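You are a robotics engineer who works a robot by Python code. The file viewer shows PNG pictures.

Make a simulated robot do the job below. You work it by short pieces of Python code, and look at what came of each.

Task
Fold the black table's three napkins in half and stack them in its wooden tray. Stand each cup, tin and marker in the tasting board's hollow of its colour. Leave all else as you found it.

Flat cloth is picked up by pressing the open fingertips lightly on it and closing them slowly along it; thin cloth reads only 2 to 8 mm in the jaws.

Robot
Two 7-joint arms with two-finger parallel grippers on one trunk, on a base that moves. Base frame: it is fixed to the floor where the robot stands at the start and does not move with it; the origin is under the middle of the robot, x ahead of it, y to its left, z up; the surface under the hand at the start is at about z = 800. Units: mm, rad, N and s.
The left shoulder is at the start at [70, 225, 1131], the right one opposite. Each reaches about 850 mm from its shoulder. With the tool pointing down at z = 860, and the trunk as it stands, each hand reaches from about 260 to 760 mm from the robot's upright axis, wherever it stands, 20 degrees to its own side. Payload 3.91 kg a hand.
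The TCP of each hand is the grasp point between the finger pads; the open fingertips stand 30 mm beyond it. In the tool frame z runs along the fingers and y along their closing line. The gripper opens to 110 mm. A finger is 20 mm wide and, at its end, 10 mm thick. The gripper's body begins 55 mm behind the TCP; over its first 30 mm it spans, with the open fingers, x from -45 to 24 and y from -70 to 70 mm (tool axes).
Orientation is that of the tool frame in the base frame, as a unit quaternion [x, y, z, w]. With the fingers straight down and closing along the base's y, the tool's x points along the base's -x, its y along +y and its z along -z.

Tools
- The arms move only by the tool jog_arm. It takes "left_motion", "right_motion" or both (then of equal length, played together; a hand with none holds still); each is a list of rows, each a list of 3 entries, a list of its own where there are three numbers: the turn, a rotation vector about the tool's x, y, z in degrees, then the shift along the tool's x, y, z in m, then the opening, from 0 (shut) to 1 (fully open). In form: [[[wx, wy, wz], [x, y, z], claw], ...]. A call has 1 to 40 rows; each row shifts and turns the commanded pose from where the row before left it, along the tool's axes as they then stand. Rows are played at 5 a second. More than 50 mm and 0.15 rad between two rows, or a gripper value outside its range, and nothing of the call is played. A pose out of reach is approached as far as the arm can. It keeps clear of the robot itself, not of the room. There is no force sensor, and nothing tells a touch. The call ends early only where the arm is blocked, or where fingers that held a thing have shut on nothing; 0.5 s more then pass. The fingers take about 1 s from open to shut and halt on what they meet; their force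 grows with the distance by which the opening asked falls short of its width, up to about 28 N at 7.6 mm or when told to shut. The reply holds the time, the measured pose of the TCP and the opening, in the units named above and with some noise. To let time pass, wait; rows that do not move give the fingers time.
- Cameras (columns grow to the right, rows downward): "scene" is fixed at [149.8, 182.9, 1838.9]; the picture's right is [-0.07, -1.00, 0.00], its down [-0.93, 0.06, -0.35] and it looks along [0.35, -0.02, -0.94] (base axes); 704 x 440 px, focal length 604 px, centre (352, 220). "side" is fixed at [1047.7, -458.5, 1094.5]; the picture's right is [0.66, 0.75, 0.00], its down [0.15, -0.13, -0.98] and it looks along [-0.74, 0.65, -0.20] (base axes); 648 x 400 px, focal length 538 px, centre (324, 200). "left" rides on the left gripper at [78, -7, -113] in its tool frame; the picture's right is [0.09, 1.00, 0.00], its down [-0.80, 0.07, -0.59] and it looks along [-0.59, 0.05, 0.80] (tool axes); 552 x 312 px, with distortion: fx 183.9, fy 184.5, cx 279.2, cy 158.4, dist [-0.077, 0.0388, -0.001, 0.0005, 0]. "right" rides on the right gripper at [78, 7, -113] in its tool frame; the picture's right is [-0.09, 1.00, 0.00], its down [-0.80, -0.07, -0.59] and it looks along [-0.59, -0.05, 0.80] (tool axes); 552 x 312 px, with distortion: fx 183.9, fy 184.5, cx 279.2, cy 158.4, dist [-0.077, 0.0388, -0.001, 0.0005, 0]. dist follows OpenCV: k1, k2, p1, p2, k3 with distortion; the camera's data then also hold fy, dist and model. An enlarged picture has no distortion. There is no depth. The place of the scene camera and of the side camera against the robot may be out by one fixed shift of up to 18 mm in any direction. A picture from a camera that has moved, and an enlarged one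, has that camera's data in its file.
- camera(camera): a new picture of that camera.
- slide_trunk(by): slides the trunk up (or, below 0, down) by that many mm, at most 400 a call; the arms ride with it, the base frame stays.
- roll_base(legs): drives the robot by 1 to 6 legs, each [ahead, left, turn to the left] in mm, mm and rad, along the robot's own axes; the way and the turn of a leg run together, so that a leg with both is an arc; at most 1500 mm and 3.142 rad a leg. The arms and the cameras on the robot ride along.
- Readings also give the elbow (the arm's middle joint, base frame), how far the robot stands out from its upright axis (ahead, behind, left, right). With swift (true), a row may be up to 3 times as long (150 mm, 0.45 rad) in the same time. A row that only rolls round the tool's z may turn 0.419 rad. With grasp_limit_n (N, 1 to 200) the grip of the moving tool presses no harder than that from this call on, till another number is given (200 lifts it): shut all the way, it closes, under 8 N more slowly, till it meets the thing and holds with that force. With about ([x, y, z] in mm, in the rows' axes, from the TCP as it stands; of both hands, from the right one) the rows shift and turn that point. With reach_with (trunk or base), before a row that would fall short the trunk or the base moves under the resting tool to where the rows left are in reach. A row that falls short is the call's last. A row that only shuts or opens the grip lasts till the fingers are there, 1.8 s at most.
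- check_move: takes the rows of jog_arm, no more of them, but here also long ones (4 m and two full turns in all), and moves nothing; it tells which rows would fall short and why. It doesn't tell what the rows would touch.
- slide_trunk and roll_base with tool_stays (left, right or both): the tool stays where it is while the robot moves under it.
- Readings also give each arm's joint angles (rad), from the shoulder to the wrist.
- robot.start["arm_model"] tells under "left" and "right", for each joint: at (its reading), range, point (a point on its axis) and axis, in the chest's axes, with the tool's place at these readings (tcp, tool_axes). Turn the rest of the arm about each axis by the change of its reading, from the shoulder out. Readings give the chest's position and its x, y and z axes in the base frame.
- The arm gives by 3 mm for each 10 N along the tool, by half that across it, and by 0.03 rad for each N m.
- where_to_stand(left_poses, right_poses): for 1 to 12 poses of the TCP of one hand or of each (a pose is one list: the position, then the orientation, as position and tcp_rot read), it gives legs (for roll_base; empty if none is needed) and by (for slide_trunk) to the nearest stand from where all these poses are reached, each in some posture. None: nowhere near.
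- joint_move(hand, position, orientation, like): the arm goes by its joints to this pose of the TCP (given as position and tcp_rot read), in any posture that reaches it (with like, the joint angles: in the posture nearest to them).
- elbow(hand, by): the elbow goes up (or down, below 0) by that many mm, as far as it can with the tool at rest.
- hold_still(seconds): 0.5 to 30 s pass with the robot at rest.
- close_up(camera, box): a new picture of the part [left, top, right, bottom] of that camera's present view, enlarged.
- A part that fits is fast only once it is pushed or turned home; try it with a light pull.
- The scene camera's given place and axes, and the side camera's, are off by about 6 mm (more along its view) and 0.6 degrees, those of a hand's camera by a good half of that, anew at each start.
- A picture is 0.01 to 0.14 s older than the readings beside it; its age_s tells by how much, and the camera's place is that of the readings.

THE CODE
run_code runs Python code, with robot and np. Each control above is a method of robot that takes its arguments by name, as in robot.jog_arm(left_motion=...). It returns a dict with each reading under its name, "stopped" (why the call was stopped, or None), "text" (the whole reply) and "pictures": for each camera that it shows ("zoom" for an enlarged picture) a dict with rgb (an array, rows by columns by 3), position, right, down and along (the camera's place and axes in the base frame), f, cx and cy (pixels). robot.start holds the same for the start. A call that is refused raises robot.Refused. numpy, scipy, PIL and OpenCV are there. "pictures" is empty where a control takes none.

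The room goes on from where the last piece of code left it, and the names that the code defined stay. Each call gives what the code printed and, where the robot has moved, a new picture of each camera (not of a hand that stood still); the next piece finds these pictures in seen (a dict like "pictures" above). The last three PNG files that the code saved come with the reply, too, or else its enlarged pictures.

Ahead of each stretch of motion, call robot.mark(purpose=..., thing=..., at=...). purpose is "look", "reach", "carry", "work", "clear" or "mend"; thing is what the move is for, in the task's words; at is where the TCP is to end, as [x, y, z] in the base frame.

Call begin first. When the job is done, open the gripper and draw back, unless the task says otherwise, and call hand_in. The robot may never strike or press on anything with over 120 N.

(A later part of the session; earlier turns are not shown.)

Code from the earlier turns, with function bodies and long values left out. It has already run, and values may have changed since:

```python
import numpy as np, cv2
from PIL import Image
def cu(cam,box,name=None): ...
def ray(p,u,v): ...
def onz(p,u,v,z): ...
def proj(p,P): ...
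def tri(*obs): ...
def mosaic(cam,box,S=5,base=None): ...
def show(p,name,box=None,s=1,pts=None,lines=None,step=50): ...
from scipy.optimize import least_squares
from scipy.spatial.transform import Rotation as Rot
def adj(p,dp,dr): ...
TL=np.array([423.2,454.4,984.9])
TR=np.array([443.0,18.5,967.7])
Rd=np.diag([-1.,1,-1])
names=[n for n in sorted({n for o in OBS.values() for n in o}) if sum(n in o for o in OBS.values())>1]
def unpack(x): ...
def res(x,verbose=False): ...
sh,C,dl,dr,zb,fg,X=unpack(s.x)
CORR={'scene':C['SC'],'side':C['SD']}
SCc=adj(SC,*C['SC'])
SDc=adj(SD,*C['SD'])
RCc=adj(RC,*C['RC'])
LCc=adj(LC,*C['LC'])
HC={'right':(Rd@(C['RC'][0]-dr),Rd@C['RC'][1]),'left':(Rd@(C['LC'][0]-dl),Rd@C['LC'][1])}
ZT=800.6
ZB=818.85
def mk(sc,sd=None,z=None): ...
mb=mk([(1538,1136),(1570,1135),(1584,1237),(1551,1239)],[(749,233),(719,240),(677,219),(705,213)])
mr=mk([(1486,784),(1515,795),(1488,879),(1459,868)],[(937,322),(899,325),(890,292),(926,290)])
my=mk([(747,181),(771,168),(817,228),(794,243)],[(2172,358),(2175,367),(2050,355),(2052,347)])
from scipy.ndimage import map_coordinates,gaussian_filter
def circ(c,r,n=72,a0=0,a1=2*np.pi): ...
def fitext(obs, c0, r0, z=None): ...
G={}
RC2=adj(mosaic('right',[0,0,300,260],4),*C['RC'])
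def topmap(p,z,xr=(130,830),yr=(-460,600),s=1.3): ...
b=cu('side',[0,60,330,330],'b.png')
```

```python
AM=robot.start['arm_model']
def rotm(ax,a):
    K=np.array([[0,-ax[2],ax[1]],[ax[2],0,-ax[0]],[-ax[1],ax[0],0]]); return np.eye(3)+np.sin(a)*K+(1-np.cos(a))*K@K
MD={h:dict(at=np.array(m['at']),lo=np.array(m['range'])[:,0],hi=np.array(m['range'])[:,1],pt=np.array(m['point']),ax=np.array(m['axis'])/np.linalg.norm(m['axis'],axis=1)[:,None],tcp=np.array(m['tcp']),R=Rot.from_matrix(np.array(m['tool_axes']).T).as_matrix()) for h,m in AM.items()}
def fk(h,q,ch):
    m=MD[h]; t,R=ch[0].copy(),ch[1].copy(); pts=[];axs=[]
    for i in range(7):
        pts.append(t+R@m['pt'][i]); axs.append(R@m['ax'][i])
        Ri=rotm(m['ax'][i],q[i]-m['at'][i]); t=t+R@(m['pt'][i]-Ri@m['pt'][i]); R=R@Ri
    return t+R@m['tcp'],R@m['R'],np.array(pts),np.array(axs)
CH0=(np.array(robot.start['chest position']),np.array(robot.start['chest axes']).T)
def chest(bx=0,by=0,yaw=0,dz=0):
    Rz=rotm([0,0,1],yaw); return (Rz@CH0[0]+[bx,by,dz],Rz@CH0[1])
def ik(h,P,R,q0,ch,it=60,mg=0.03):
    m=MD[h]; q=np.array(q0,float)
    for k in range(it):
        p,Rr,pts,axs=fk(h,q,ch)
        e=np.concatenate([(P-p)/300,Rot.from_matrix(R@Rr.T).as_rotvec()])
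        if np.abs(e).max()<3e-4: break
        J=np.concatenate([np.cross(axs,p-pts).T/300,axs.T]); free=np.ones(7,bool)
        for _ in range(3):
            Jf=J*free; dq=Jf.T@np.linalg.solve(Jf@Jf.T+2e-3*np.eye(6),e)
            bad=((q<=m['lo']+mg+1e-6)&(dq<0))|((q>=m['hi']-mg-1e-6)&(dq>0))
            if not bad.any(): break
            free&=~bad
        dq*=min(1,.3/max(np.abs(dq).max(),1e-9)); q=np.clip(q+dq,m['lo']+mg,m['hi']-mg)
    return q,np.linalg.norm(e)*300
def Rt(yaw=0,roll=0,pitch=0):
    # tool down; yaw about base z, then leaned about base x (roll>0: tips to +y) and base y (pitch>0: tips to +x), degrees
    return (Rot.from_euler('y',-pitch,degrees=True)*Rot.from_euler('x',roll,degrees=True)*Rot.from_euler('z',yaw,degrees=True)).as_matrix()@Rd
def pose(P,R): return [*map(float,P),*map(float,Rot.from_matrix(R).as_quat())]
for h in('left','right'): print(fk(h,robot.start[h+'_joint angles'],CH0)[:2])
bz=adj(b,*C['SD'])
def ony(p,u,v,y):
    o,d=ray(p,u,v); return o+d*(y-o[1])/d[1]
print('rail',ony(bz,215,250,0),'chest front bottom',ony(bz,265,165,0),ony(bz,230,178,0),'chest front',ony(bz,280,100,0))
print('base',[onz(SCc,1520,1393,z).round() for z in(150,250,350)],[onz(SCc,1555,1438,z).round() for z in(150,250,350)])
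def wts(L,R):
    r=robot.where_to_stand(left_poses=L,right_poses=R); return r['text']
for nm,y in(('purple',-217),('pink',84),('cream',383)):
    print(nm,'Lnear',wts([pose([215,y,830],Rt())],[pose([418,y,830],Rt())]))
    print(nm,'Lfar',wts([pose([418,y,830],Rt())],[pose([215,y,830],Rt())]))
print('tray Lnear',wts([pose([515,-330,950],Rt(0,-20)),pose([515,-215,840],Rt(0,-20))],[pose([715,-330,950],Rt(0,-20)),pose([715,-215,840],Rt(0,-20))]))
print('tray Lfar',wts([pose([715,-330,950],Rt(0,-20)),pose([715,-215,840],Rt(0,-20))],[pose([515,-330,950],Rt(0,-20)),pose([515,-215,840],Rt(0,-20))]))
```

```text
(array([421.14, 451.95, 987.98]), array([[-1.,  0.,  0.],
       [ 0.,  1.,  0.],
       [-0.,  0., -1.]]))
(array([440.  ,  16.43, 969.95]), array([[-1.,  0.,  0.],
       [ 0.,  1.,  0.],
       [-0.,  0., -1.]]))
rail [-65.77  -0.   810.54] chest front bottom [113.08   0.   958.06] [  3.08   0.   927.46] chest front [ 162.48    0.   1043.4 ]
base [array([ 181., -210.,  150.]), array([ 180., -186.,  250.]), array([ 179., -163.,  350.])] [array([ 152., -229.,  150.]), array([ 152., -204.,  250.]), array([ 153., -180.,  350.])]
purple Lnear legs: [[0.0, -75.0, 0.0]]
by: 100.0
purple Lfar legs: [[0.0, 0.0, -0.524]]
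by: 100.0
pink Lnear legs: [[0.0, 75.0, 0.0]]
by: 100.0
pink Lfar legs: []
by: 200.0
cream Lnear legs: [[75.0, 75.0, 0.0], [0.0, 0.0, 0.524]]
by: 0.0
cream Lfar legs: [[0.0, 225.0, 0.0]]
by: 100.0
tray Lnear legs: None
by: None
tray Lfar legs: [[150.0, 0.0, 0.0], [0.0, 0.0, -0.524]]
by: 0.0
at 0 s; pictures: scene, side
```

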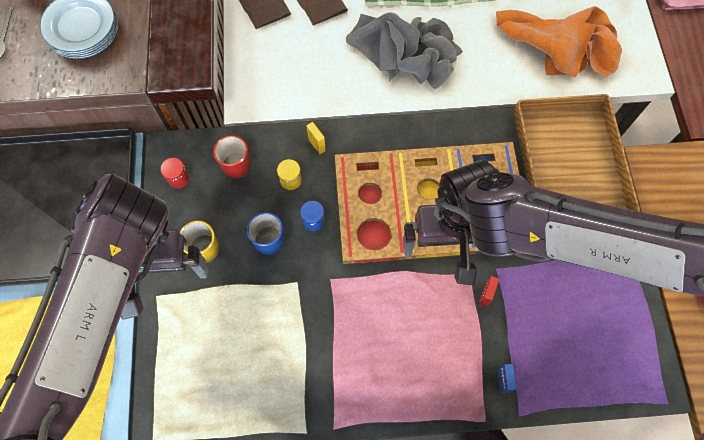

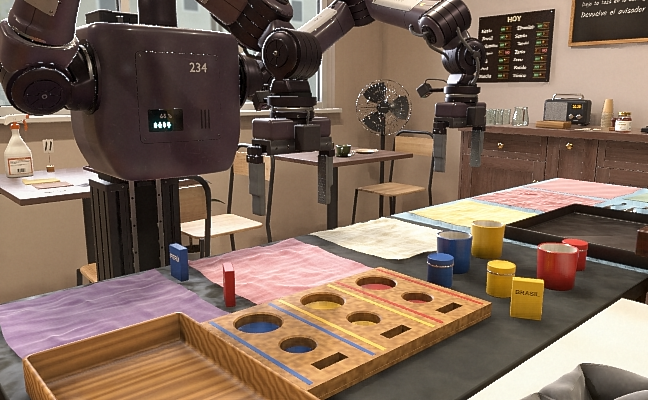

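```python
from scipy.spatial.transform import Slerp
ST=dict(robot.start)
CMD={h:[np.array(p,float),Rd.copy(),110.] for h,p in(('left',TL),('right',TR))}
def torows(start,seq):
    P,R=start[0],start[1]; rows=[]
    for Pn,Rn,w in seq:
        rows.append([np.degrees(Rot.from_matrix(R.T@Rn).as_rotvec()).tolist(),(R.T@(np.array(Pn)-P)/1000).tolist(),float(np.clip(w/110,0,1))]); P,R=np.array(Pn,float),Rn
    return rows
def virt(st,P,R):
    # pose under a supposed stance (x,y,yaw,dz from now) -> the like pose for the present stance
    x,y,a=ST['robot x, y, heading']; Rz=rotm([0,0,1],a-st[2])
    return Rz@(np.array(P,float)-[st[0],st[1],st[3]])+[x,y,0],Rz@R
def chk(L=None,R=None):
    kw={}
    if L: kw['left_motion']=torows(CMD['left'],L)
    if R: kw['right_motion']=torows(CMD['right'],R)
    try: return robot.check_move(**kw)['text']
    except robot.Refused as e: return 'REFUSED '+str(e)
def ride(st): # poses ride with the robot; nothing to do
    pass
def test(pick,tray,y,tilt=18):
    L=[];R=[]
    for lst,xp,xt in((L,417,714),(R,217,514)):
        for st,P,Rr in((pick,[xp,y,900],Rt()),(pick,[xp,y,830],Rt()),(pick,[xp,y,1010],Rt()),(tray,[xt,-325,1010],Rt(0,-tilt)),(tray,[xt,-325,940],Rt(0,-tilt)),(tray,[xt,-210,836],Rt(0,-tilt)),(tray,[xt,-180,930],Rt(0,-tilt))):
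            lst.append((*virt(st,P,Rr),40))
    return chk(L,R)
for pick,tray in(((-60,0,-.52,100),(120,0,-.52,100)),((-60,0,-.52,0),(120,0,-.52,0)),((-60,0,-.7,50),(120,-30,-.7,50))):
    print(pick,tray,test(pick,tray,-217))
```

```text
(-60, 0, -0.52, 100) (120, 0, -0.52, 100) left hand would fall short: row 1, 2, 3, 4, 5, 6, 7 (row 1: joint 1, 7 at its end (1 is at the shoulder); short by 148.0 mm and 0.175 rad; another posture of the arm reaches the last pose; with reach_with the robot looks for a place from which the rows are in reach)
right hand would fall short: row 1, 2, 3, 4, 5, 6, 7 (row 1: joint 3, 7 at its end (1 is at the shoulder); short by 67.0 mm and 0.175 rad; another posture of the arm reaches the last pose; with reach_with the robot looks for a place from which the rows are in reach)
(-60, 0, -0.52, 0) (120, 0, -0.52, 0) left hand would fall short: row 1, 2, 3, 4, 5, 6, 7 (row 1: joint 1, 2, 7 at its end (1 is at the shoulder); short by 118.0 mm and 0.157 rad; another posture of the arm reaches the last pose; with reach_with the robot looks for a place from which the rows are in reach)
right hand would fall short: row 1, 2, 3, 4, 5, 6, 7 (row 1: joint 3, 7 at its end (1 is at the shoulder); short by 31.0 mm and 0.105 rad; another posture of the arm reaches the last pose; with reach_with the robot looks for a place from which the rows are in reach)
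(-60, 0, -0.7, 50) (120, -30, -0.7, 50) left hand would fall short: row 1, 2, 3, 4, 5, 6, 7 (row 1: joint 1, 7 at its end (1 is at the shoulder); short by 103.0 mm and 0.209 rad; another posture of the arm reaches the last pose; with reach_with the robot looks for a place from which the rows are in reach)
right hand would fall short: row 1, 2, 3, 4, 5, 6, 7 (row 1: the arm would meet the robot's body; short by 54.0 mm and 0.244 rad; no clear posture reaches the last pose from here; it does with the base 71.0 mm ahead and 71.0 to the left; it does with the tool turned by [0.192, 0.175, 0.0] rad about the base axes; with reach_with the robot looks for a place from which the rows are in reach)
at 0 s; pictures: scene, side
```

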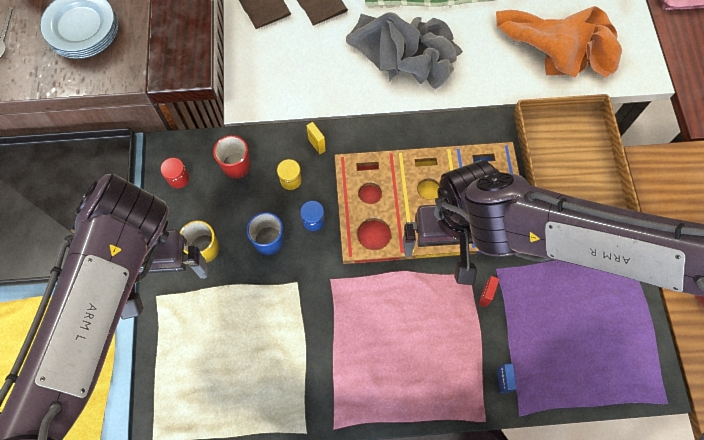

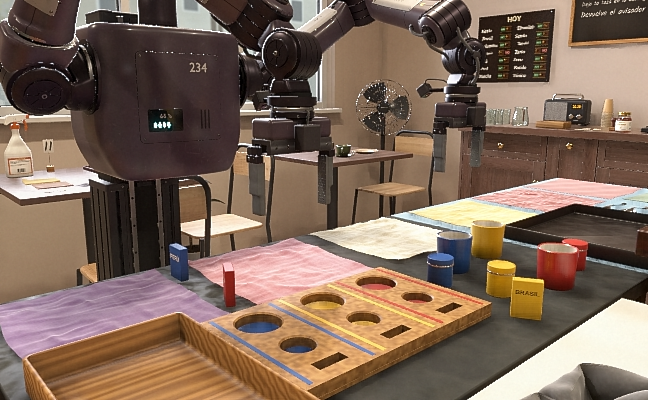

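```python
def test(pick,tray,y,tilt=18,yawL=-180,yawR=-180,zc=1010):
    L=[];R=[]
    for h,lst,xp,xt,yw in(('left',L,417,714,yawL),('right',R,217,514,yawR)):
        P1,R1=virt(pick,[xp,y,900],Rt(yw))
        a=np.degrees(-pick[2])+yw
        lst.append(((CMD[h][0]+P1)/2,Rt(a/2),40))
        for st,P,Rr in((pick,[xp,y,900],Rt(yw)),(pick,[xp,y,830],Rt(yw)),(pick,[xp,y,zc],Rt(yw)),(tray,[xt,-325,zc],Rt(yw,-tilt)),(tray,[xt,-325,940],Rt(yw,-tilt)),(tray,[xt,-210,836],Rt(yw,-tilt)),(tray,[xt,-180,930],Rt(yw,-tilt))):
            lst.append((*virt(st,P,Rr),40))
    return chk(L,R)
for pick,tray in(((-60,0,-.52,100),(120,0,-.52,100)),((-60,0,-.52,0),(120,0,-.52,0)),((-60,-30,-.52,50),(120,-30,-.52,50)),((-60,-50,-.35,50),(140,-50,-.35,50)),((-80,0,-.7,50),(120,0,-.7,50))):
    print(pick,tray,test(pick,tray,-217))
    print('   R0',test(pick,tray,-217,yawR=0))
```

```text
(-60, 0, -0.52, 100) (120, 0, -0.52, 100) left hand would fall short: row 2, 3, 4, 5, 6, 7, 8 (row 2: joint 1, 2 at its end (1 is at the shoulder); short by 135.0 mm and 0.785 rad; another posture of the arm reaches the last pose; with reach_with the robot looks for a place from which the rows are in reach)
   R0 left hand would fall short: row 2, 3, 4, 5, 6, 7, 8 (row 2: joint 1, 2 at its end (1 is at the shoulder); short by 135.0 mm and 0.785 rad; another posture of the arm reaches the last pose; with reach_with the robot looks for a place from which the rows are in reach)
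right hand would fall short: row 2, 3, 4, 5, 6, 7, 8 (row 2: joint 3, 7 at its end (1 is at the shoulder); short by 66.0 mm and 0.157 rad; another posture of the arm reaches the last pose; with reach_with the robot looks for a place from which the rows are in reach)
(-60, 0, -0.52, 0) (120, 0, -0.52, 0) left hand would fall short: row 2, 3, 4, 5, 6, 7, 8 (row 2: joint 1, 2 at its end (1 is at the shoulder); short by 107.0 mm and 0.646 rad; another posture of the arm reaches the last pose; with reach_with the robot looks for a place from which the rows are in reach)
   R0 left hand would fall short: row 2, 3, 4, 5, 6, 7, 8 (row 2: joint 1, 2 at its end (1 is at the shoulder); short by 107.0 mm and 0.646 rad; another posture of the arm reaches the last pose; with reach_with the robot looks for a place from which the rows are in reach)
right hand would fall short: row 2, 3, 4, 5, 6, 7, 8 (row 2: joint 3, 7 at its end (1 is at the shoulder); short by 31.0 mm and 0.122 rad; another posture of the arm reaches the last pose; with reach_with the robot looks for a place from which the rows are in reach)
(-60, -30, -0.52, 50) (120, -30, -0.52, 50) left hand would fall short: row 2, 3, 4, 5, 6, 7, 8 (row 2: joint 1, 2 at its end (1 is at the shoulder); short by 87.0 mm and 0.559 rad; another posture of the arm reaches the last pose; with reach_with the robot looks for a place from which the rows are in reach)
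   R0 left hand would fall short: row 2, 3, 4, 5, 6, 7, 8 (row 2: joint 1, 2 at its end (1 is at the shoulder); short by 87.0 mm and 0.559 rad; another posture of the arm reaches the last pose; with reach_with the robot looks for a place from which the rows are in reach)
right hand would fall short: row 2, 3, 4, 5, 6, 7, 8 (row 2: the arm would meet the robot's body; short by 15.0 mm and 0.052 rad; another posture of the arm reaches the last pose; with reach_with the robot looks for a place from which the rows are in reach)
(-60, -50, -0.35, 50) (140, -50, -0.35, 50) left hand would fall short: row 2, 3, 4, 5, 6, 7, 8 (row 2: joint 1, 2 at its end (1 is at the shoulder); short by 147.0 mm and 0.873 rad; another posture of the arm reaches the last pose; with reach_with the robot looks for a place from which the rows are in reach)
   R0 left hand would fall short: row 2, 3, 4, 5, 6, 7, 8 (row 2: joint 1, 2 at its end (1 is at the shoulder); short by 147.0 mm and 0.873 rad; another posture of the arm reaches the last pose; with reach_with the robot looks for a place from which the rows are in reach)
right hand would fall short: row 3, 5, 6, 7, 8 (row 3: joint 3, 7 at its end (1 is at the shoulder); short by 11.0 mm and 0.0 rad; another posture of the arm reaches the last pose; with reach_with the robot looks for a place from which the rows are in reach)
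(-80, 0, -0.7, 50) (120, 0, -0.7, 50) left hand would fall short: row 2, 3, 4, 5, 6, 7 (row 2: joint 1, 2 at its end (1 is at the shoulder); short by 30.0 mm and 0.209 rad; another posture of the arm reaches the last pose; with reach_with the robot looks for a place from which the rows are in reach)
right hand would fall short: row 7, 8 (row 7: the arm would meet the robot's body; short by 29.0 mm and 0.0 rad; the last pose is in reach with the trunk moved by 100.0 mm; with reach_with the robot looks for a place from which the rows are in reach)
   R0 left hand would fall short: row 2, 3, 4, 5, 6, 7 (row 2: joint 1, 2 at its end (1 is at the shoulder); short by 30.0 mm and 0.209 rad; another posture of the arm reaches the last pose; with reach_with the robot looks for a place from which the rows are in reach)
right hand would fall short: row 2, 3, 4, 5, 6, 7, 8 (row 2: the arm would meet the robot's body; short by 56.0 mm and 0.262 rad; no clear posture reaches the last pose from here; it does with the base 71.0 mm ahead and 71.0 to the left; it does with the tool turned by [0.192, 0.175, 0.0] rad about the base axes; with reach_with the robot looks for a place from which the rows are in reach)
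at 0 s; pictures: scene, side
```

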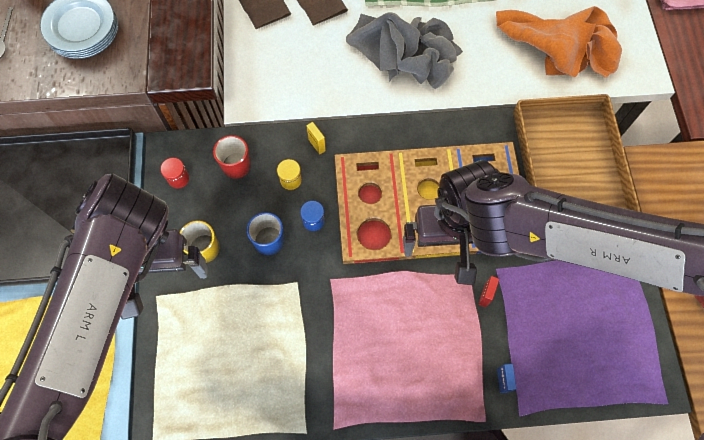

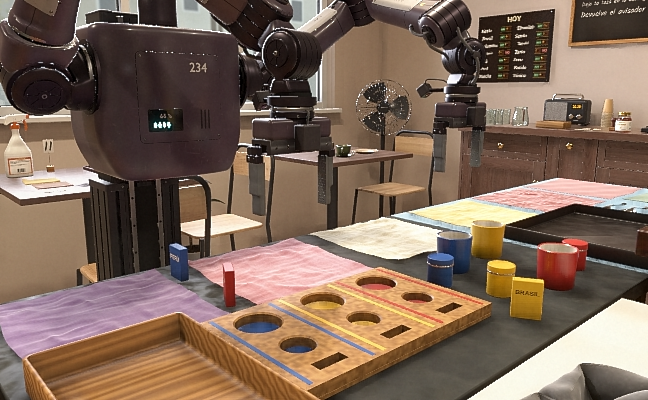

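```python
rng=np.random.default_rng(0)
def sols(h,P,R,ch,n=60):
    m=MD[h]; out=[]
    for i in range(n):
        q,e=ik(h,np.array(P,float),R,rng.uniform(m['lo'],m['hi']),ch,it=50)
        if e<.5: out.append(q)
    return out
def marg(h,q): m=MD[h]; return np.minimum(q-m['lo'],m['hi']-q).min()
def rep(h,P,R,st):
    ch=chest(*st); S=sols(h,P,R,ch)
    S.sort(key=lambda q:-marg(h,q)); seenq=[]
    print(h,P,st,len(S))
    for q in S:
        if all(np.abs(q-s).max()>.9 for s in seenq):
            seenq.append(q); print('    ',q,'m %.2f'%marg(h,q),'elbow',fk(h,q,ch)[2][3].round())
        if len(seenq)>=4: break
pk=(-60,0,-.6,50); tr=(120,0,-.6,50)
for yw in(-180,):
    rep('left',[417,-217,830],Rt(yw),pk); rep('left',[417,-217,1010],Rt(yw),pk); rep('left',[714,-325,1000],Rt(yw,-18),tr); rep('left',[714,-210,836],Rt(yw,-18),tr)
    rep('right',[217,-217,830],Rt(yw),pk); rep('right',[217,-217,1010],Rt(yw),pk); rep('right',[514,-325,1000],Rt(yw,-18),tr); rep('right',[514,-210,836],Rt(yw,-18),tr)
```

```text
left [417, -217, 830] (-60, 0, -0.6, 50) 13
     [ 1.68  0.33 -2.02  1.44 -1.17  0.15  0.15] m 0.30 elbow [ 408.   49. 1202.]
     [ 0.35 -0.07 -0.32  1.59  0.12 -1.95 -2.32] m 0.06 elbow [209.  54. 907.]
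left [417, -217, 1010] (-60, 0, -0.6, 50) 9
     [ 2.12  0.33 -2.07  1.55 -1.28  0.53  0.2 ] m 0.18 elbow [ 377.   70. 1325.]
left [714, -325, 1000] (120, 0, -0.6, 50) 35
     [ 1.9   0.16 -2.07  0.9  -1.06  0.58 -0.09] m 0.40 elbow [ 559.   10. 1267.]
     [ 0.97 -0.25 -0.08  1.08  0.48 -1.86 -2.75] m 0.14 elbow [ 469.  -57. 1033.]
     [ 1.2  -0.24 -0.26  0.69  1.4  -1.92  2.74] m 0.07 elbow [ 490.  -74. 1094.]
     [ 1.21 -0.27  0.54  0.67 -1.42 -1.91 -1.19] m 0.05 elbow [ 497.  -68. 1094.]
left [714, -210, 836] (120, 0, -0.6, 50) 32
     [ 1.57  0.59 -1.9   1.28 -0.95  0.17 -0.22] m 0.52 elbow [ 604.  123. 1175.]
     [ 0.64 -0.14 -0.08  1.2   1.22 -1.75  2.69] m 0.24 elbow [441.   2. 955.]
     [ 0.55 -0.24  0.36  1.35 -0.64 -1.72 -2.14] m 0.16 elbow [408.  -2. 941.]
     [ 1.06  0.52 -0.95  1.13 -1.39 -0.38 -0.6 ] m 0.08 elbow [ 579.  123. 1060.]
right [217, -217, 830] (-60, 0, -0.6, 50) 16
     [ 1.86  0.17 -2.16  1.99 -0.97  0.06 -0.43] m 0.41 elbow [  90. -418. 1254.]
right [217, -217, 1010] (-60, 0, -0.6, 50) 11
     [ 2.22  0.32 -1.87  2.1  -1.19  0.49 -0.39] m 0.28 elbow [  21. -422. 1351.]
right [514, -325, 1000] (120, 0, -0.6, 50) 14
     [ 2.23  0.   -2.18  1.57 -1.25  0.46 -0.76] m 0.22 elbow [ 262. -350. 1355.]
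right [514, -210, 836] (120, 0, -0.6, 50) 9
     [ 1.71 -0.23 -2.06  1.37 -1.35  0.06 -0.59] m 0.11 elbow [ 336. -315. 1212.]
at 0 s; pictures: none, as the robot has not moved
```

```python
from scipy.optimize import minimize
QN=np.array([1.9,.3,-2.0,1.5,-1.1,.3,-.2])
def best(h,P,R,ch,q0=QN):
    m=MD[h]; q,e=ik(h,np.array(P,float),R,q0,ch,mg=0.0)
    if e>.5: return q,-e/300
    for k in range(14):
        p,Rr,pts,axs=fk(h,q,ch); J=np.concatenate([np.cross(axs,p-pts).T/300,axs.T]); n=np.linalg.svd(J)[2][-1]
        st=.25*.75**k; c=[q]
        for sg in(1,-1):
            qq,e=ik(h,np.array(P,float),R,np.clip(q+sg*st*n,m['lo'],m['hi']),ch,it=8,mg=0.0)
            if e<.5: c.append(qq)
        q=max(c,key=lambda q:marg(h,q))
    return q,marg(h,q)
def traym(st,tilt=15):
    ch=chest(*st); o=[]
    for h,x in(('left',714),('right',514)):
        for P in([x,-322,1000],[x,-210,836],[x,-190,920]): o.append(best(h,P,Rt(-180,-tilt),ch)[1])
    return np.array(o)
def pickm(st,y):
    ch=chest(*st); o=[]
    for h,x in(('left',417),('right',217)):
        for P in([x,y,830],[x,y,1005]): o.append(best(h,P,Rt(-180),ch)[1])
    return np.array(o)
for yaw in(-.5,-.65):
  for bx in(40,80,120):
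    for by in(-30,40):
        st=(bx,by,yaw,50); print('tray',st,traym(st))
for yaw in(-.5,-.65):
  for bx in(-80,-30,20):
    for by in(-30,40):
        st=(bx,by,yaw,50); print('pick',st,pickm(st,-217))
```

```text
tray (40, -30, -0.5, 50) [-0.06  0.49  0.44  0.26  0.08  0.05]
tray (40, 40, -0.5, 50) [-0.21  0.06  0.38  0.23  0.21  0.19]
tray (80, -30, -0.5, 50) [0.24 0.52 0.46 0.3  0.16 0.14]
tray (80, 40, -0.5, 50) [-0.11  0.48  0.46  0.26  0.29  0.27]
tray (120, -30, -0.5, 50) [0.41 0.54 0.48 0.32 0.22 0.2 ]
tray (120, 40, -0.5, 50) [-0.    0.53  0.48  0.27  0.33  0.33]
tray (40, -30, -0.65, 50) [ 0.25  0.52  0.43  0.07 -0.07 -0.09]
tray (40, 40, -0.65, 50) [-0.1   0.49  0.43  0.15  0.01 -0.01]
tray (80, -30, -0.65, 50) [ 0.38  0.53  0.44  0.2   0.   -0.02]
tray (80, 40, -0.65, 50) [0.03 0.52 0.46 0.28 0.14 0.11]
tray (120, -30, -0.65, 50) [0.42 0.54 0.45 0.29 0.08 0.06]
tray (120, 40, -0.65, 50) [0.36 0.54 0.47 0.31 0.21 0.19]
pick (-80, -30, -0.5, 50) [0.41 0.35 0.44 0.4 ]
pick (-80, 40, -0.5, 50) [0.38 0.34 0.42 0.39]
pick (-30, -30, -0.5, 50) [0.42 0.39 0.37 0.22]
pick (-30, 40, -0.5, 50) [0.4  0.39 0.36 0.22]
pick (20, -30, -0.5, 50) [0.43 0.44 0.22 0.05]
pick (20, 40, -0.5, 50) [0.39 0.4  0.21 0.04]
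pick (-80, -30, -0.65, 50) [0.4  0.31 0.43 0.51]
pick (-80, 40, -0.65, 50) [0.4  0.32 0.44 0.48]
pick (-30, -30, -0.65, 50) [0.41 0.35 0.46 0.34]
pick (-30, 40, -0.65, 50) [0.41 0.36 0.43 0.34]
pick (20, -30, -0.65, 50) [0.42 0.39 0.31 0.16]
pick (20, 40, -0.65, 50) [0.42 0.41 0.31 0.17]
at 0 s; pictures: none, as the robot has not moved
```

```python
for dz in(0,50,100):
    print(dz,'tray',traym((100,-15,-.5,dz)),'pick',pickm((-60,-15,-.5,dz),-217),'pink',pickm((-60,200,-.5,dz),84),pickm((-60,120,-.5,dz),84))
ch=chest(-60,-15,-.5,0)
qL,m=best('left',[417,-217,960],Rt(-180),ch); print(qL,m)
q0=np.array(robot.start['left_joint angles'])
for s in np.linspace(0,1,9):
    p,R,pts,_=fk('left',q0+(qL-q0)*s,ch); print(p.round(),R[:,2],'elbow',pts[3].round())
```

```text
0 tray [0.19 0.5  0.44 0.29 0.23 0.21] pick [0.4  0.35 0.39 0.34] pink [0.38 0.32 0.43 0.41] [0.34 0.25 0.22 0.35]
50 tray [0.28 0.53 0.47 0.3  0.22 0.2 ] pick [0.41 0.37 0.44 0.32] pink [0.4  0.34 0.41 0.39] [0.38 0.28 0.21 0.31]
100 tray [0.3  0.56 0.51 0.31 0.22 0.19] pick [0.43 0.38 0.43 0.33] pink [0.43 0.36 0.4  0.39] [0.42 0.3  0.22 0.27]
[ 2.22  0.17 -2.2   1.53 -1.1   0.65  0.24] 0.36608361256456456
[526. 180. 988.] [ 0. -0. -1.] elbow [ 273.  324. 1313.]
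[519. 211. 955.] [-0.02 -0.26 -0.96] elbow [ 249.  386. 1251.]
[508. 172. 906.] [-0.08 -0.51 -0.86] elbow [ 253.  409. 1174.]
[494.  79. 876.] [-0.2  -0.67 -0.72] elbow [ 286.  391. 1107.]
[466. -36. 878.] [-0.36 -0.7  -0.62] elbow [ 335.  339. 1074.]
[ 424. -135.  899.] [-0.5  -0.6  -0.63] elbow [ 383.  265. 1085.]
[ 384. -197.  916.] [-0.51 -0.41 -0.75] elbow [ 407.  187. 1139.]
[ 376. -222.  928.] [-0.35 -0.2  -0.92] elbow [ 395.  117. 1218.]
[ 417. -217.  960.] [-0.  0. -1.] elbow [ 342.   63. 1301.]
at 0 s; pictures: none, as the robot has not moved
```

```python
from scipy.interpolate import PchipInterpolator
import time
CAMT={h:(Rd.T@(robot.start['pictures'][h]['position']-T),Rd.T@np.stack([robot.start['pictures'][h][k] for k in('right','down','along')],1)) for h,T in(('left',TL),('right',TR))}
def upd(r):
    for k,v in r.items():
        if k not in('pictures','text'): ST[k]=v
    return r
def brief(r):
    print('t',r.get('time'),'stopped',r.get('stopped'),'base',r.get('robot x, y, heading'),'chest z',r.get('chest position',[0,0,0])[2])
    for h in('left','right'):
        if h+'_position' in r: print(' ',h,r[h+'_position'],r[h+'_tcp_rot'],'w',r[h+'_gripper_width'],'q',r[h+'_joint angles'],'| err',np.array(r[h+'_position'])-CMD[h][0])
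def leg(x,y,a):
    x0,y0,a0=ST['robot x, y, heading']; th=a-a0
    d=rotm([0,0,1],-a0-th/2)@np.array([x-x0,y-y0,0]); k=1 if abs(th)<1e-6 else (th/2)/np.sin(th/2)
    return [float(d[0]*k),float(d[1]*k),float(th)]
def goto(x,y,a,**kw):
    x0,y0,a0=ST['robot x, y, heading']
    r=upd(robot.roll_base(legs=[leg(x,y,a)],**kw)); x1,y1,a1=r['robot x, y, heading']; Rz=rotm([0,0,1],a1-a0)
    for h in CMD:
        if kw.get('tool_stays') in(h,'both'): continue
        CMD[h][0]=Rz@(CMD[h][0]-[x0,y0,0])+[x1,y1,0]; CMD[h][1]=Rz@CMD[h][1]
    brief(r); return r
robot.mark(purpose='reach',thing='purple napkin',at=[217,-217,830])
r=goto(-60,-15,-.5)
print(r['text'])
```

```text
t 2.3 stopped None base [-58.4, -14.5, -0.504] chest z 1130.5
  left [535.6, 176.7, 985.3] [0.249, 0.969, -0.001, -0.001] w 110.0 q [-0.213, 2.257, 0.058, 1.789, -1.199, 0.602, 2.004] | err [0.64 2.21 0.4 ]
  right [342.2, -214.1, 968.9] [0.249, 0.969, -0.001, -0.001] w 110.0 q [2.55, -0.061, -2.375, 1.785, -0.527, 0.796, -2.841] | err [1.2  2.28 1.2 ]
time: 2.3
left_position: [535.6, 176.7, 985.3]
left_tcp_rot: [0.249, 0.969, -0.001, -0.001]
left_gripper_width: 110.0
left_joint angles: [-0.213, 2.257, 0.058, 1.789, -1.199, 0.602, 2.004]
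left_elbow: [279.0, 321.0, 1313.0]
right_position: [342.2, -214.1, 968.9]
right_tcp_rot: [0.249, 0.969, -0.001, -0.001]
right_gripper_width: 110.0
right_joint angles: [2.55, -0.061, -2.375, 1.785, -0.527, 0.796, -2.841]
right_elbow: [70.0, -305.0, 1370.0]
trunk travel left (down, up): [-626.0, 314.0]
robot x, y, heading: [-58.4, -14.5, -0.504]
stands out: [490.0, 260.0, 530.0, 290.0]
chest position: [-50.5, -16.7, 1130.5]
chest axes: [[0.8764, -0.4816, -0.0033], [0.4816, 0.8764, -0.0017], [0.0037, -0.0001, 1.0]]
at 2 s; pictures: scene, right, left, side
```

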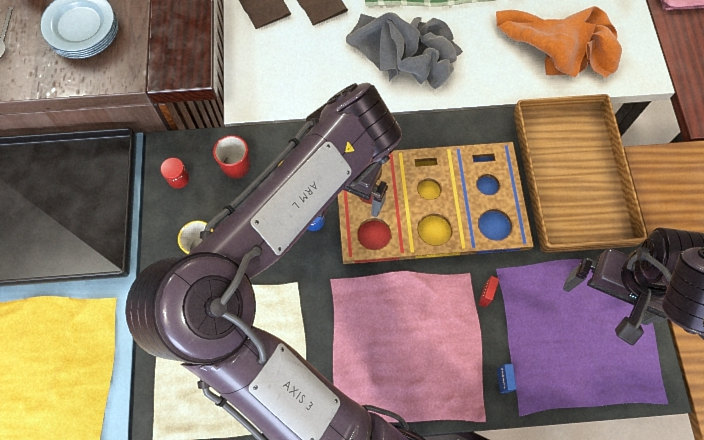

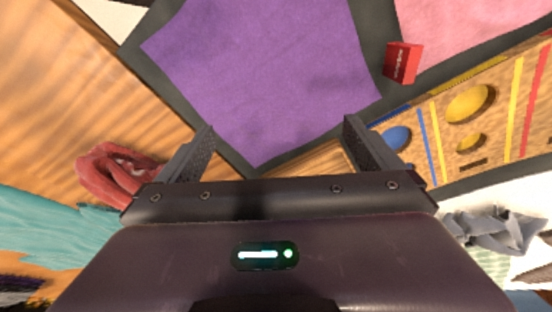

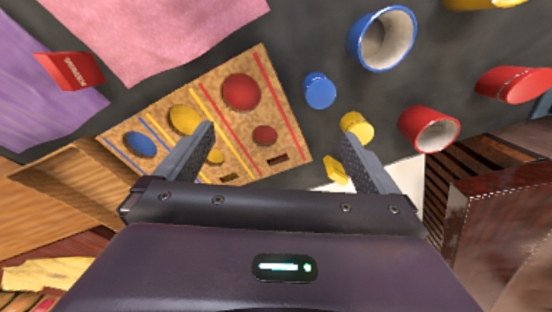

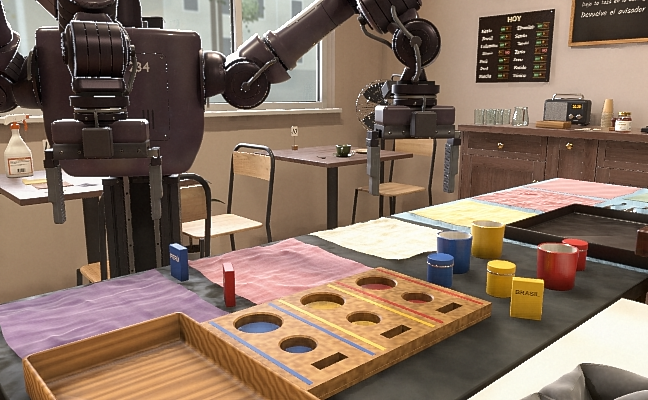

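```python
def toolfromcam(h,p):
    Rc=np.stack([p[k] for k in('right','down','along')],1); R=Rot.from_matrix(Rc@CAMT[h][1].T).as_matrix()
    return p['position']-R@CAMT[h][0],R
def fix(cam,p):
    if cam in CORR: return adj(p,*CORR[cam])
    _,R=toolfromcam(cam,p); return adj(p,R@HC[cam][0],R@HC[cam][1])
def mos(cam,box=None,S=4):
    box=box or {'scene':[120,80,704,440],'side':[0,190,648,400]}.get(cam,[0,0,552,220])
    return fix(cam,mosaic(cam,box,S))
for h in CMD:
    P,R=toolfromcam(h,seen[h]); print(h,P,np.degrees(Rot.from_matrix(R@Rd.T).as_rotvec()),ST[h+'_position'])
S1=mos('scene'); L1=mos('left'); R1=mos('right')
def boardlines(p):
    L=[proj(p,circ(G[k][0][:3],G[k][0][3])) for k in G]
    for s in('rs','ys'): L.append(proj(p,[X[names.index(s+k)] for k in('FL','FR','NR','NL','FL')]))
    for m in(mb,mr,my): L.append(proj(p,m[[0,1,2,3,0]]))
    return [l for l in L if np.abs(l).max()<5000]
show(S1,'a.png',(850,30,2200,800),lines=boardlines(S1))
show(L1,'b.png',(300,150,1700,800),lines=boardlines(L1))
show(R1,'c.png',(900,100,2208,800),lines=boardlines(R1))
```

```text
left [534.49 176.97 985.28] [ -0.02   0.02 -28.79] [535.6, 176.7, 985.3]
right [ 342.33 -213.84  968.28] [ -0.02   0.02 -28.8 ] [342.2, -214.1, 968.9]
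at 2 s; pictures: a.png, b.png, c.png
```

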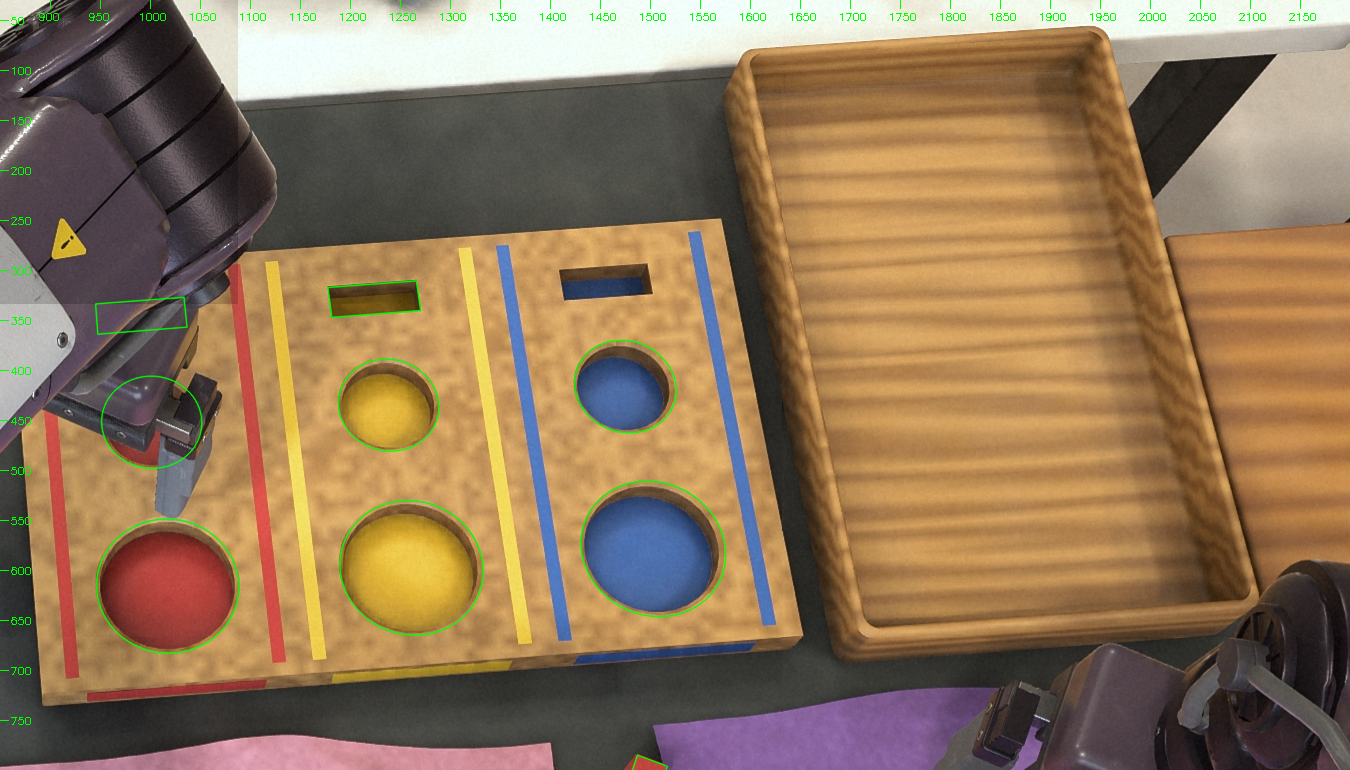

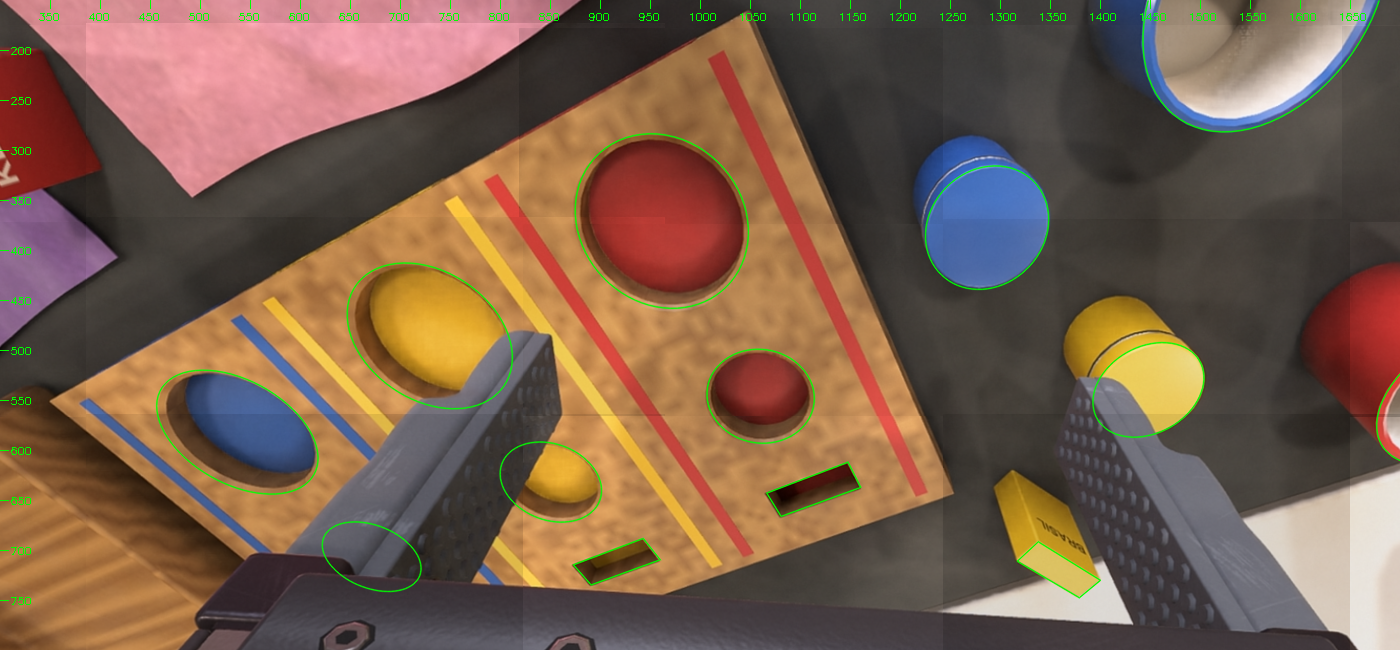

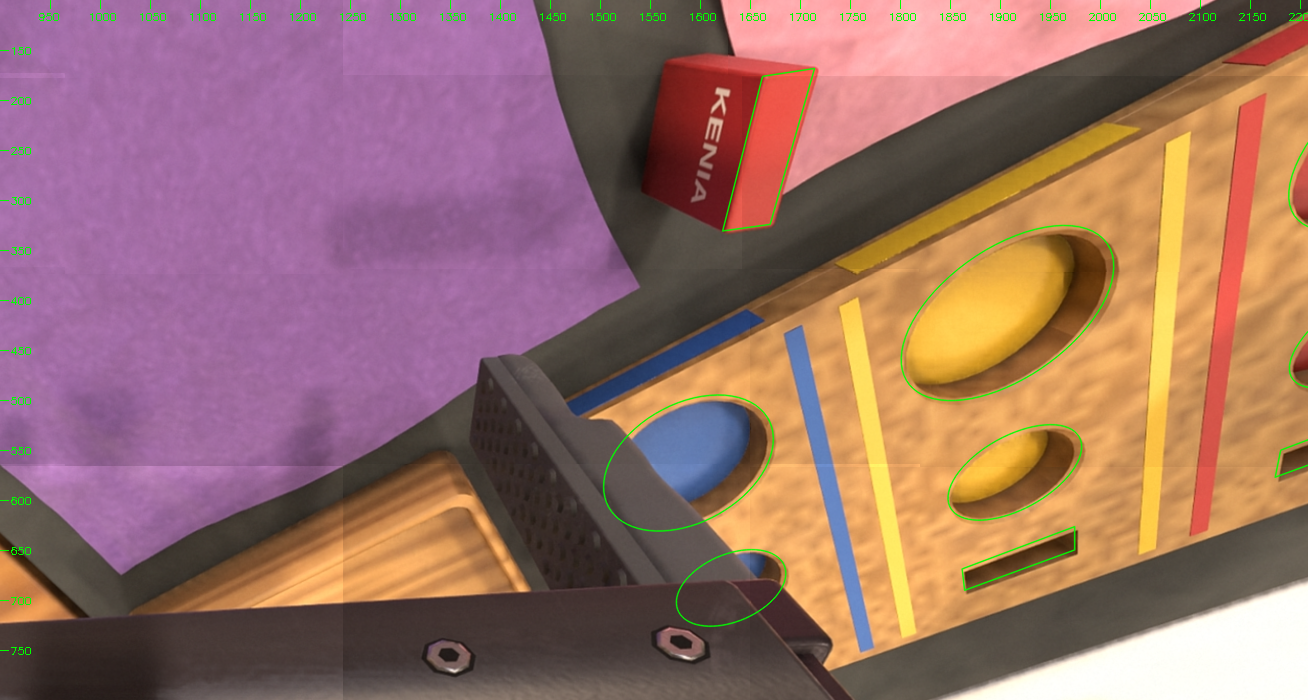

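```python
print('tray inner',[onz(S1,*p,837).round().tolist() for p in[(1603,90),(1942,68),(2092,630),(1715,657)]])
def edges(p,xs,y0,hw=150,z=ZT+3):
    out=[]
    for x in xs:
        ys=np.arange(y0-hw,y0+hw,.5); q=proj(p,np.stack([0*ys+x,ys,0*ys+z],1))
        v=map_coordinates(p['rgb'].max(2).astype(float),[q[:,1],q[:,0]],order=1)>105
        i=j=len(ys)//2
        while i>0 and v[i-1]: i-=1
        while j<len(ys)-1 and v[j+1]: j+=1
        out.append((x,ys[i],ys[j],(ys[i]+ys[j])/2,ys[j]-ys[i]))
    return np.array(out)
for y0 in(-217,84,383): print(edges(SCc,[200,217,240,300,360,395,417,428],y0))
def sync(pics=None):
    for h in CMD:
        p=robot.camera(camera=h)['pictures'][h]; P,R=toolfromcam(h,p); CMD[h][0]=P; CMD[h][1]=R
sync()
def ypr(R,yaw_near=None):
    p,r,y=Rot.from_matrix(R@Rd.T).as_euler('YXZ',degrees=True)
    return np.array([y,r,-p])
YAW={h:ypr(CMD[h][1])[0] for h in CMD}
def state(h):
    a=ypr(CMD[h][1]); a[0]+=360*round((YAW[h]-a[0])/360)
    return np.array([*CMD[h][0],*a,CMD[h][2]])
def traj(h,keys):
    # keys: (rows, dict of changed x,y,z,yaw,roll,pitch,w); values not named keep the last key's
    idx=dict(x=0,y=1,z=2,yaw=3,roll=4,pitch=5,w=6); s=state(h); T=[0]; V=[s.copy()]
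    for n,d in keys:
        s=s.copy()
        for k,v in d.items():
            if k=='p': s[:3]=v
            else: s[idx[k]]=v
        T.append(T[-1]+n); V.append(s)
    T=[-1]+T+[T[-1]+1]; V=[V[0]]+V+[V[-1]]
    return PchipInterpolator(T,np.array(V))(np.arange(1,T[-1]))
def seq(S): return [(s[:3],Rt(*s[3:6]),s[6]) for s in S]
def move(L=None,R=None,dry=False,check=True,**kw):
    S={h:(traj(h,k) if isinstance(k,list) else k) for h,k in(('left',L),('right',R)) if k is not None}
    n=max(len(s) for s in S.values())
    S={h:np.concatenate([s,np.repeat(s[-1:],n-len(s),0)]) for h,s in S.items()}
    rows={h+'_motion':torows(CMD[h],seq(s)) for h,s in S.items()}
    for k,v in rows.items(): print(k,len(v),'rows, max step %.1f mm %.3f rad'%(max(np.linalg.norm(r[1]) for r in v)*1000,np.radians(max(np.linalg.norm(r[0]) for r in v))))
    if check or dry:
        t=robot.check_move(**rows)['text']
        if dry or 'short' in t: print('CHECK',t); return None
    r=upd(robot.jog_arm(**rows,**kw))
    for h,s in S.items(): CMD[h]=[s[-1,:3].copy(),Rt(*s[-1,3:6]),s[-1,6]]; YAW[h]=s[-1,3]
    brief(r); return r
def true(h):
    P,R=toolfromcam(h,robot.camera(camera=h)['pictures'][h]); return P,ypr(R)
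print(state('right'),ypr(Rt(20,10,5)))
robot.mark(purpose='reach',thing='purple napkin',at=[217,-216,830])
r=move(R=[(4,dict(x=330,yaw=-46,w=100)),(14,dict(x=228,z=915,yaw=-160,w=50)),(4,dict(p=[217,-216,900],yaw=-180,w=44))])
print(true('right'))
```

```text
tray inner [[758.0, -179.0, 837.0], [760.0, -344.0, 837.0], [472.0, -349.0, 837.0], [471.0, -181.0, 837.0]]
[[ 200.   -340.    -92.5  -216.25  247.5 ]
 [ 217.   -340.    -93.5  -216.75  246.5 ]
 [ 240.   -340.5   -79.5  -210.    261.  ]
 [ 300.   -345.5   -92.5  -219.    253.  ]
 [ 360.   -346.    -95.5  -220.75  250.5 ]
 [ 395.   -341.5   -95.5  -218.5   246.  ]
 [ 417.   -367.    -93.   -230.    274.  ]
 [ 428.   -270.5   -92.   -181.25  178.5 ]]
[[200.   -35.5  213.    88.75 248.5 ]
 [217.   -36.   211.5   87.75 247.5 ]
 [240.   -37.5  210.    86.25 247.5 ]
 [300.   -45.   209.    82.   254.  ]
 [360.   -46.5  204.    78.75 250.5 ]
 [395.   -43.5  203.    79.75 246.5 ]
 [417.   -27.   204.    88.5  231.  ]
 [428.   -15.   205.    95.   220.  ]]
[[200.   259.5  507.5  383.5  248.  ]
 [217.   260.   507.5  383.75 247.5 ]
 [240.   260.   507.   383.5  247.  ]
 [300.   255.   508.5  381.75 253.5 ]
 [360.   256.5  506.5  381.5  250.  ]
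 [395.   261.   508.5  384.75 247.5 ]
 [417.   262.5  511.5  387.   249.  ]
 [428.   263.5  513.   388.25 249.5 ]]
[ 342.33 -213.84  968.28  -28.8    -0.01   -0.02  110.  ] [20. 10.  5.]
right_motion 22 rows, max step 10.2 mm 0.164 rad
Traceback (most recent call last):
  File "code21", line 53, in <module>
    r=move(R=[(4,dict(x=330,yaw=-46,w=100)),(14,dict(x=228,z=915,yaw=-160,w=50)),(4,dict(p=[217,-216,900],yaw=-180,w=44))])
  File "code21", line 46, in move
    r=upd(robot.jog_arm(**rows,**kw))
          ~~~~~~~~~~~~~^^^^^^^^^^^^^
Refused: row 9 steps farther than a row can; nothing moved
at 2 s; pictures: scene, side
```

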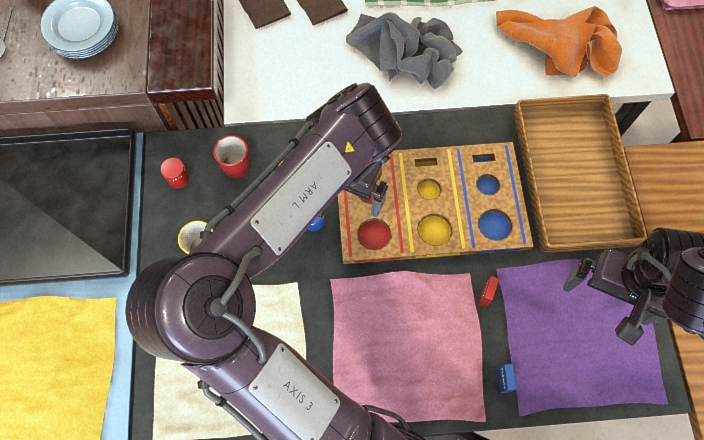

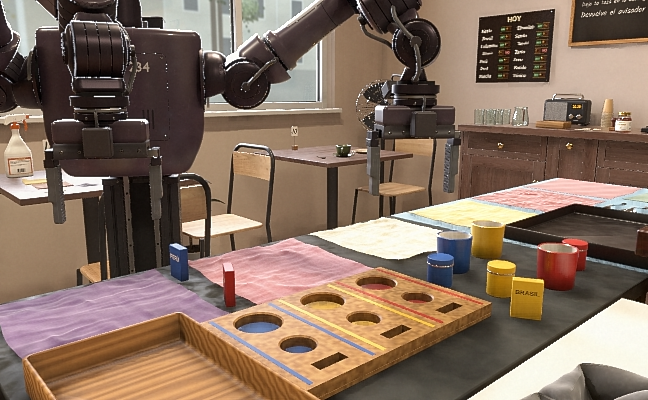

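```python
r=move(R=[(4,dict(x=330,yaw=-48,w=100)),(15,dict(x=228,z=915,yaw=-161,w=50)),(4,dict(p=[217,-216.5,900],yaw=-180,w=44))])
print(true('right'))
```

```text
right_motion 23 rows, max step 9.4 mm 0.148 rad
t 7.8 stopped None base [-58.5, -14.5, -0.504] chest z 1130.9
  left [535.8, 177.0, 984.9] [0.249, 0.969, -0.001, -0.001] w 110.0 q [-0.215, 2.255, 0.058, 1.787, -1.197, 0.602, 2.002] | err [ 1.31  0.03 -0.38]
  right [215.7, -217.2, 901.1] [1.0, 0.002, -0.002, 0.001] w 45.0 q [2.238, 0.319, -2.061, 2.232, -0.99, 0.347, -0.22] | err [-1.3 -0.7  1.1]
(array([ 216.62, -217.33,  900.49]), array([-179.76,   -0.2 ,   -0.23]))
at 8 s; pictures: scene, right, side
```

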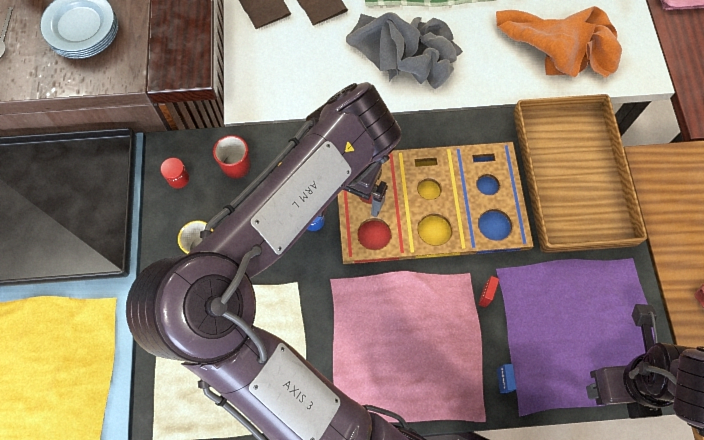

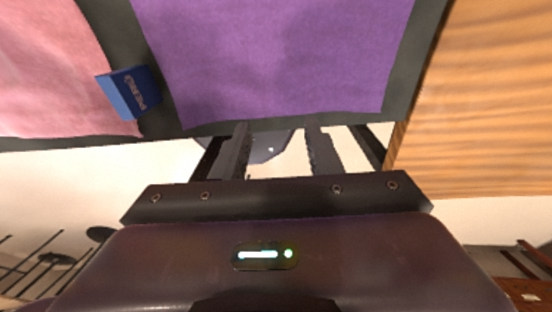

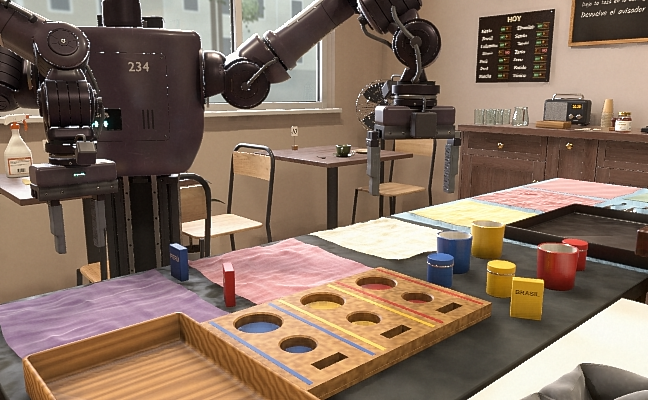

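```python
print(ST['time'], state('left'), state('right'))
S2=mos('scene'); R2=mos('right')
print(edges(S2,[395,405,417,428],-217))
show(R2,'a.png',(500,300,1900,800))
Image.fromarray(topmap(S2,ZT+2,xr=(150,500),yr=(-400,0),s=2)).save('b.png')
```

```text
7.8 [534.49 176.97 985.28 -28.79  -0.01  -0.02 110.  ] [ 217.   -216.5   900.   -180.     -0.01   -0.02   44.  ]
[[ 395.   -341.5   -95.5  -218.5   246.  ]
 [ 405.   -341.    -94.5  -217.75  246.5 ]
 [ 417.   -340.5   -93.   -216.75  247.5 ]
 [ 428.   -340.    -92.   -216.    248.  ]]
at 8 s; pictures: a.png, b.png
```

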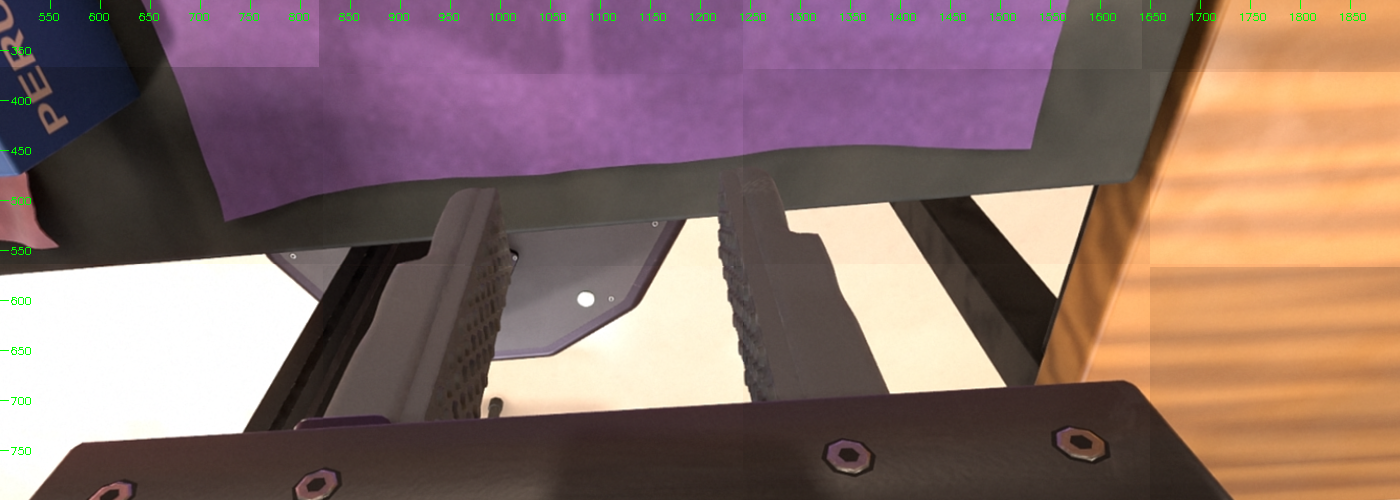

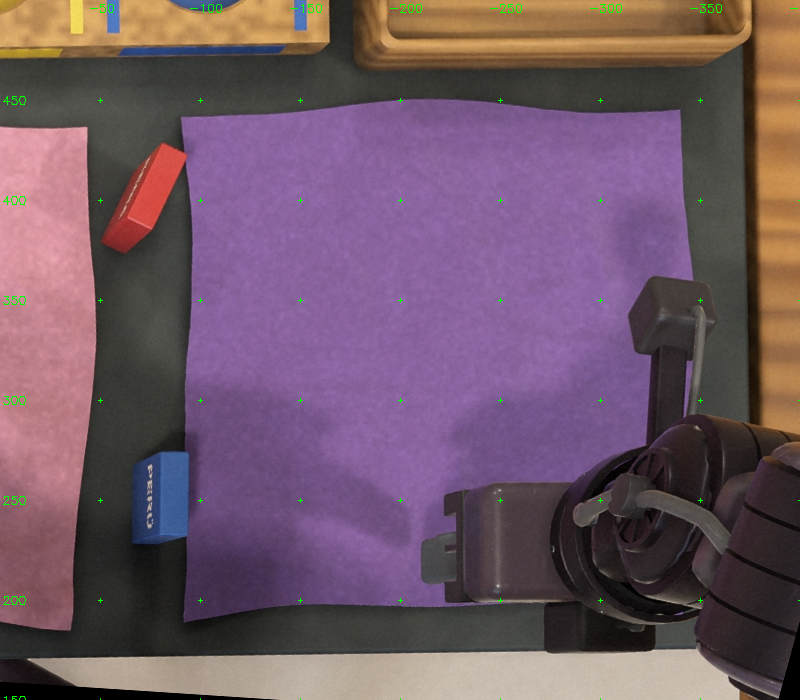

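```python
chn=(np.array(ST['chest position']),np.array(ST['chest axes']).T)
qL,m=best('left',[426,-217,985],Rt(-180),chn); print(qL,m)
robot.mark(purpose='reach',thing='purple napkin',at=[426,-217,830])
r=upd(robot.joint_move(hand='left',position=[426,-217,985],orientation=pose([0,0,0],Rt(-180))[3:],like=[float(v) for v in qL]))
CMD['left']=[np.array([426,-217,985.]),Rt(-180),110.]; YAW['left']=-180
brief(r); print(true('left'),true('right'))
```

```text
[ 2.27  0.17 -2.21  1.52 -1.11  0.71  0.22] 0.3527954556976993
t 13.8 stopped None base [-58.5, -14.5, -0.504] chest z 1130.0
  left [425.3, -217.0, 984.8] [1.0, 0.0, 0.001, -0.001] w 110.0 q [2.258, 0.192, -2.168, 1.531, -1.161, 0.684, 0.208] | err [-0.7  0.  -0.2]
  right [214.8, -217.9, 901.4] [1.0, 0.003, -0.002, 0.0] w 45.0 q [2.241, 0.319, -2.056, 2.236, -0.991, 0.351, -0.215] | err [-2.2 -1.4  1.4]
(array([ 424.34, -217.03,  984.9 ]), array([179.99,   0.03,   0.07])) (array([ 215.76, -218.11,  900.77]), array([-179.77,   -0.15,   -0.21]))
at 14 s; pictures: scene, left, side
```

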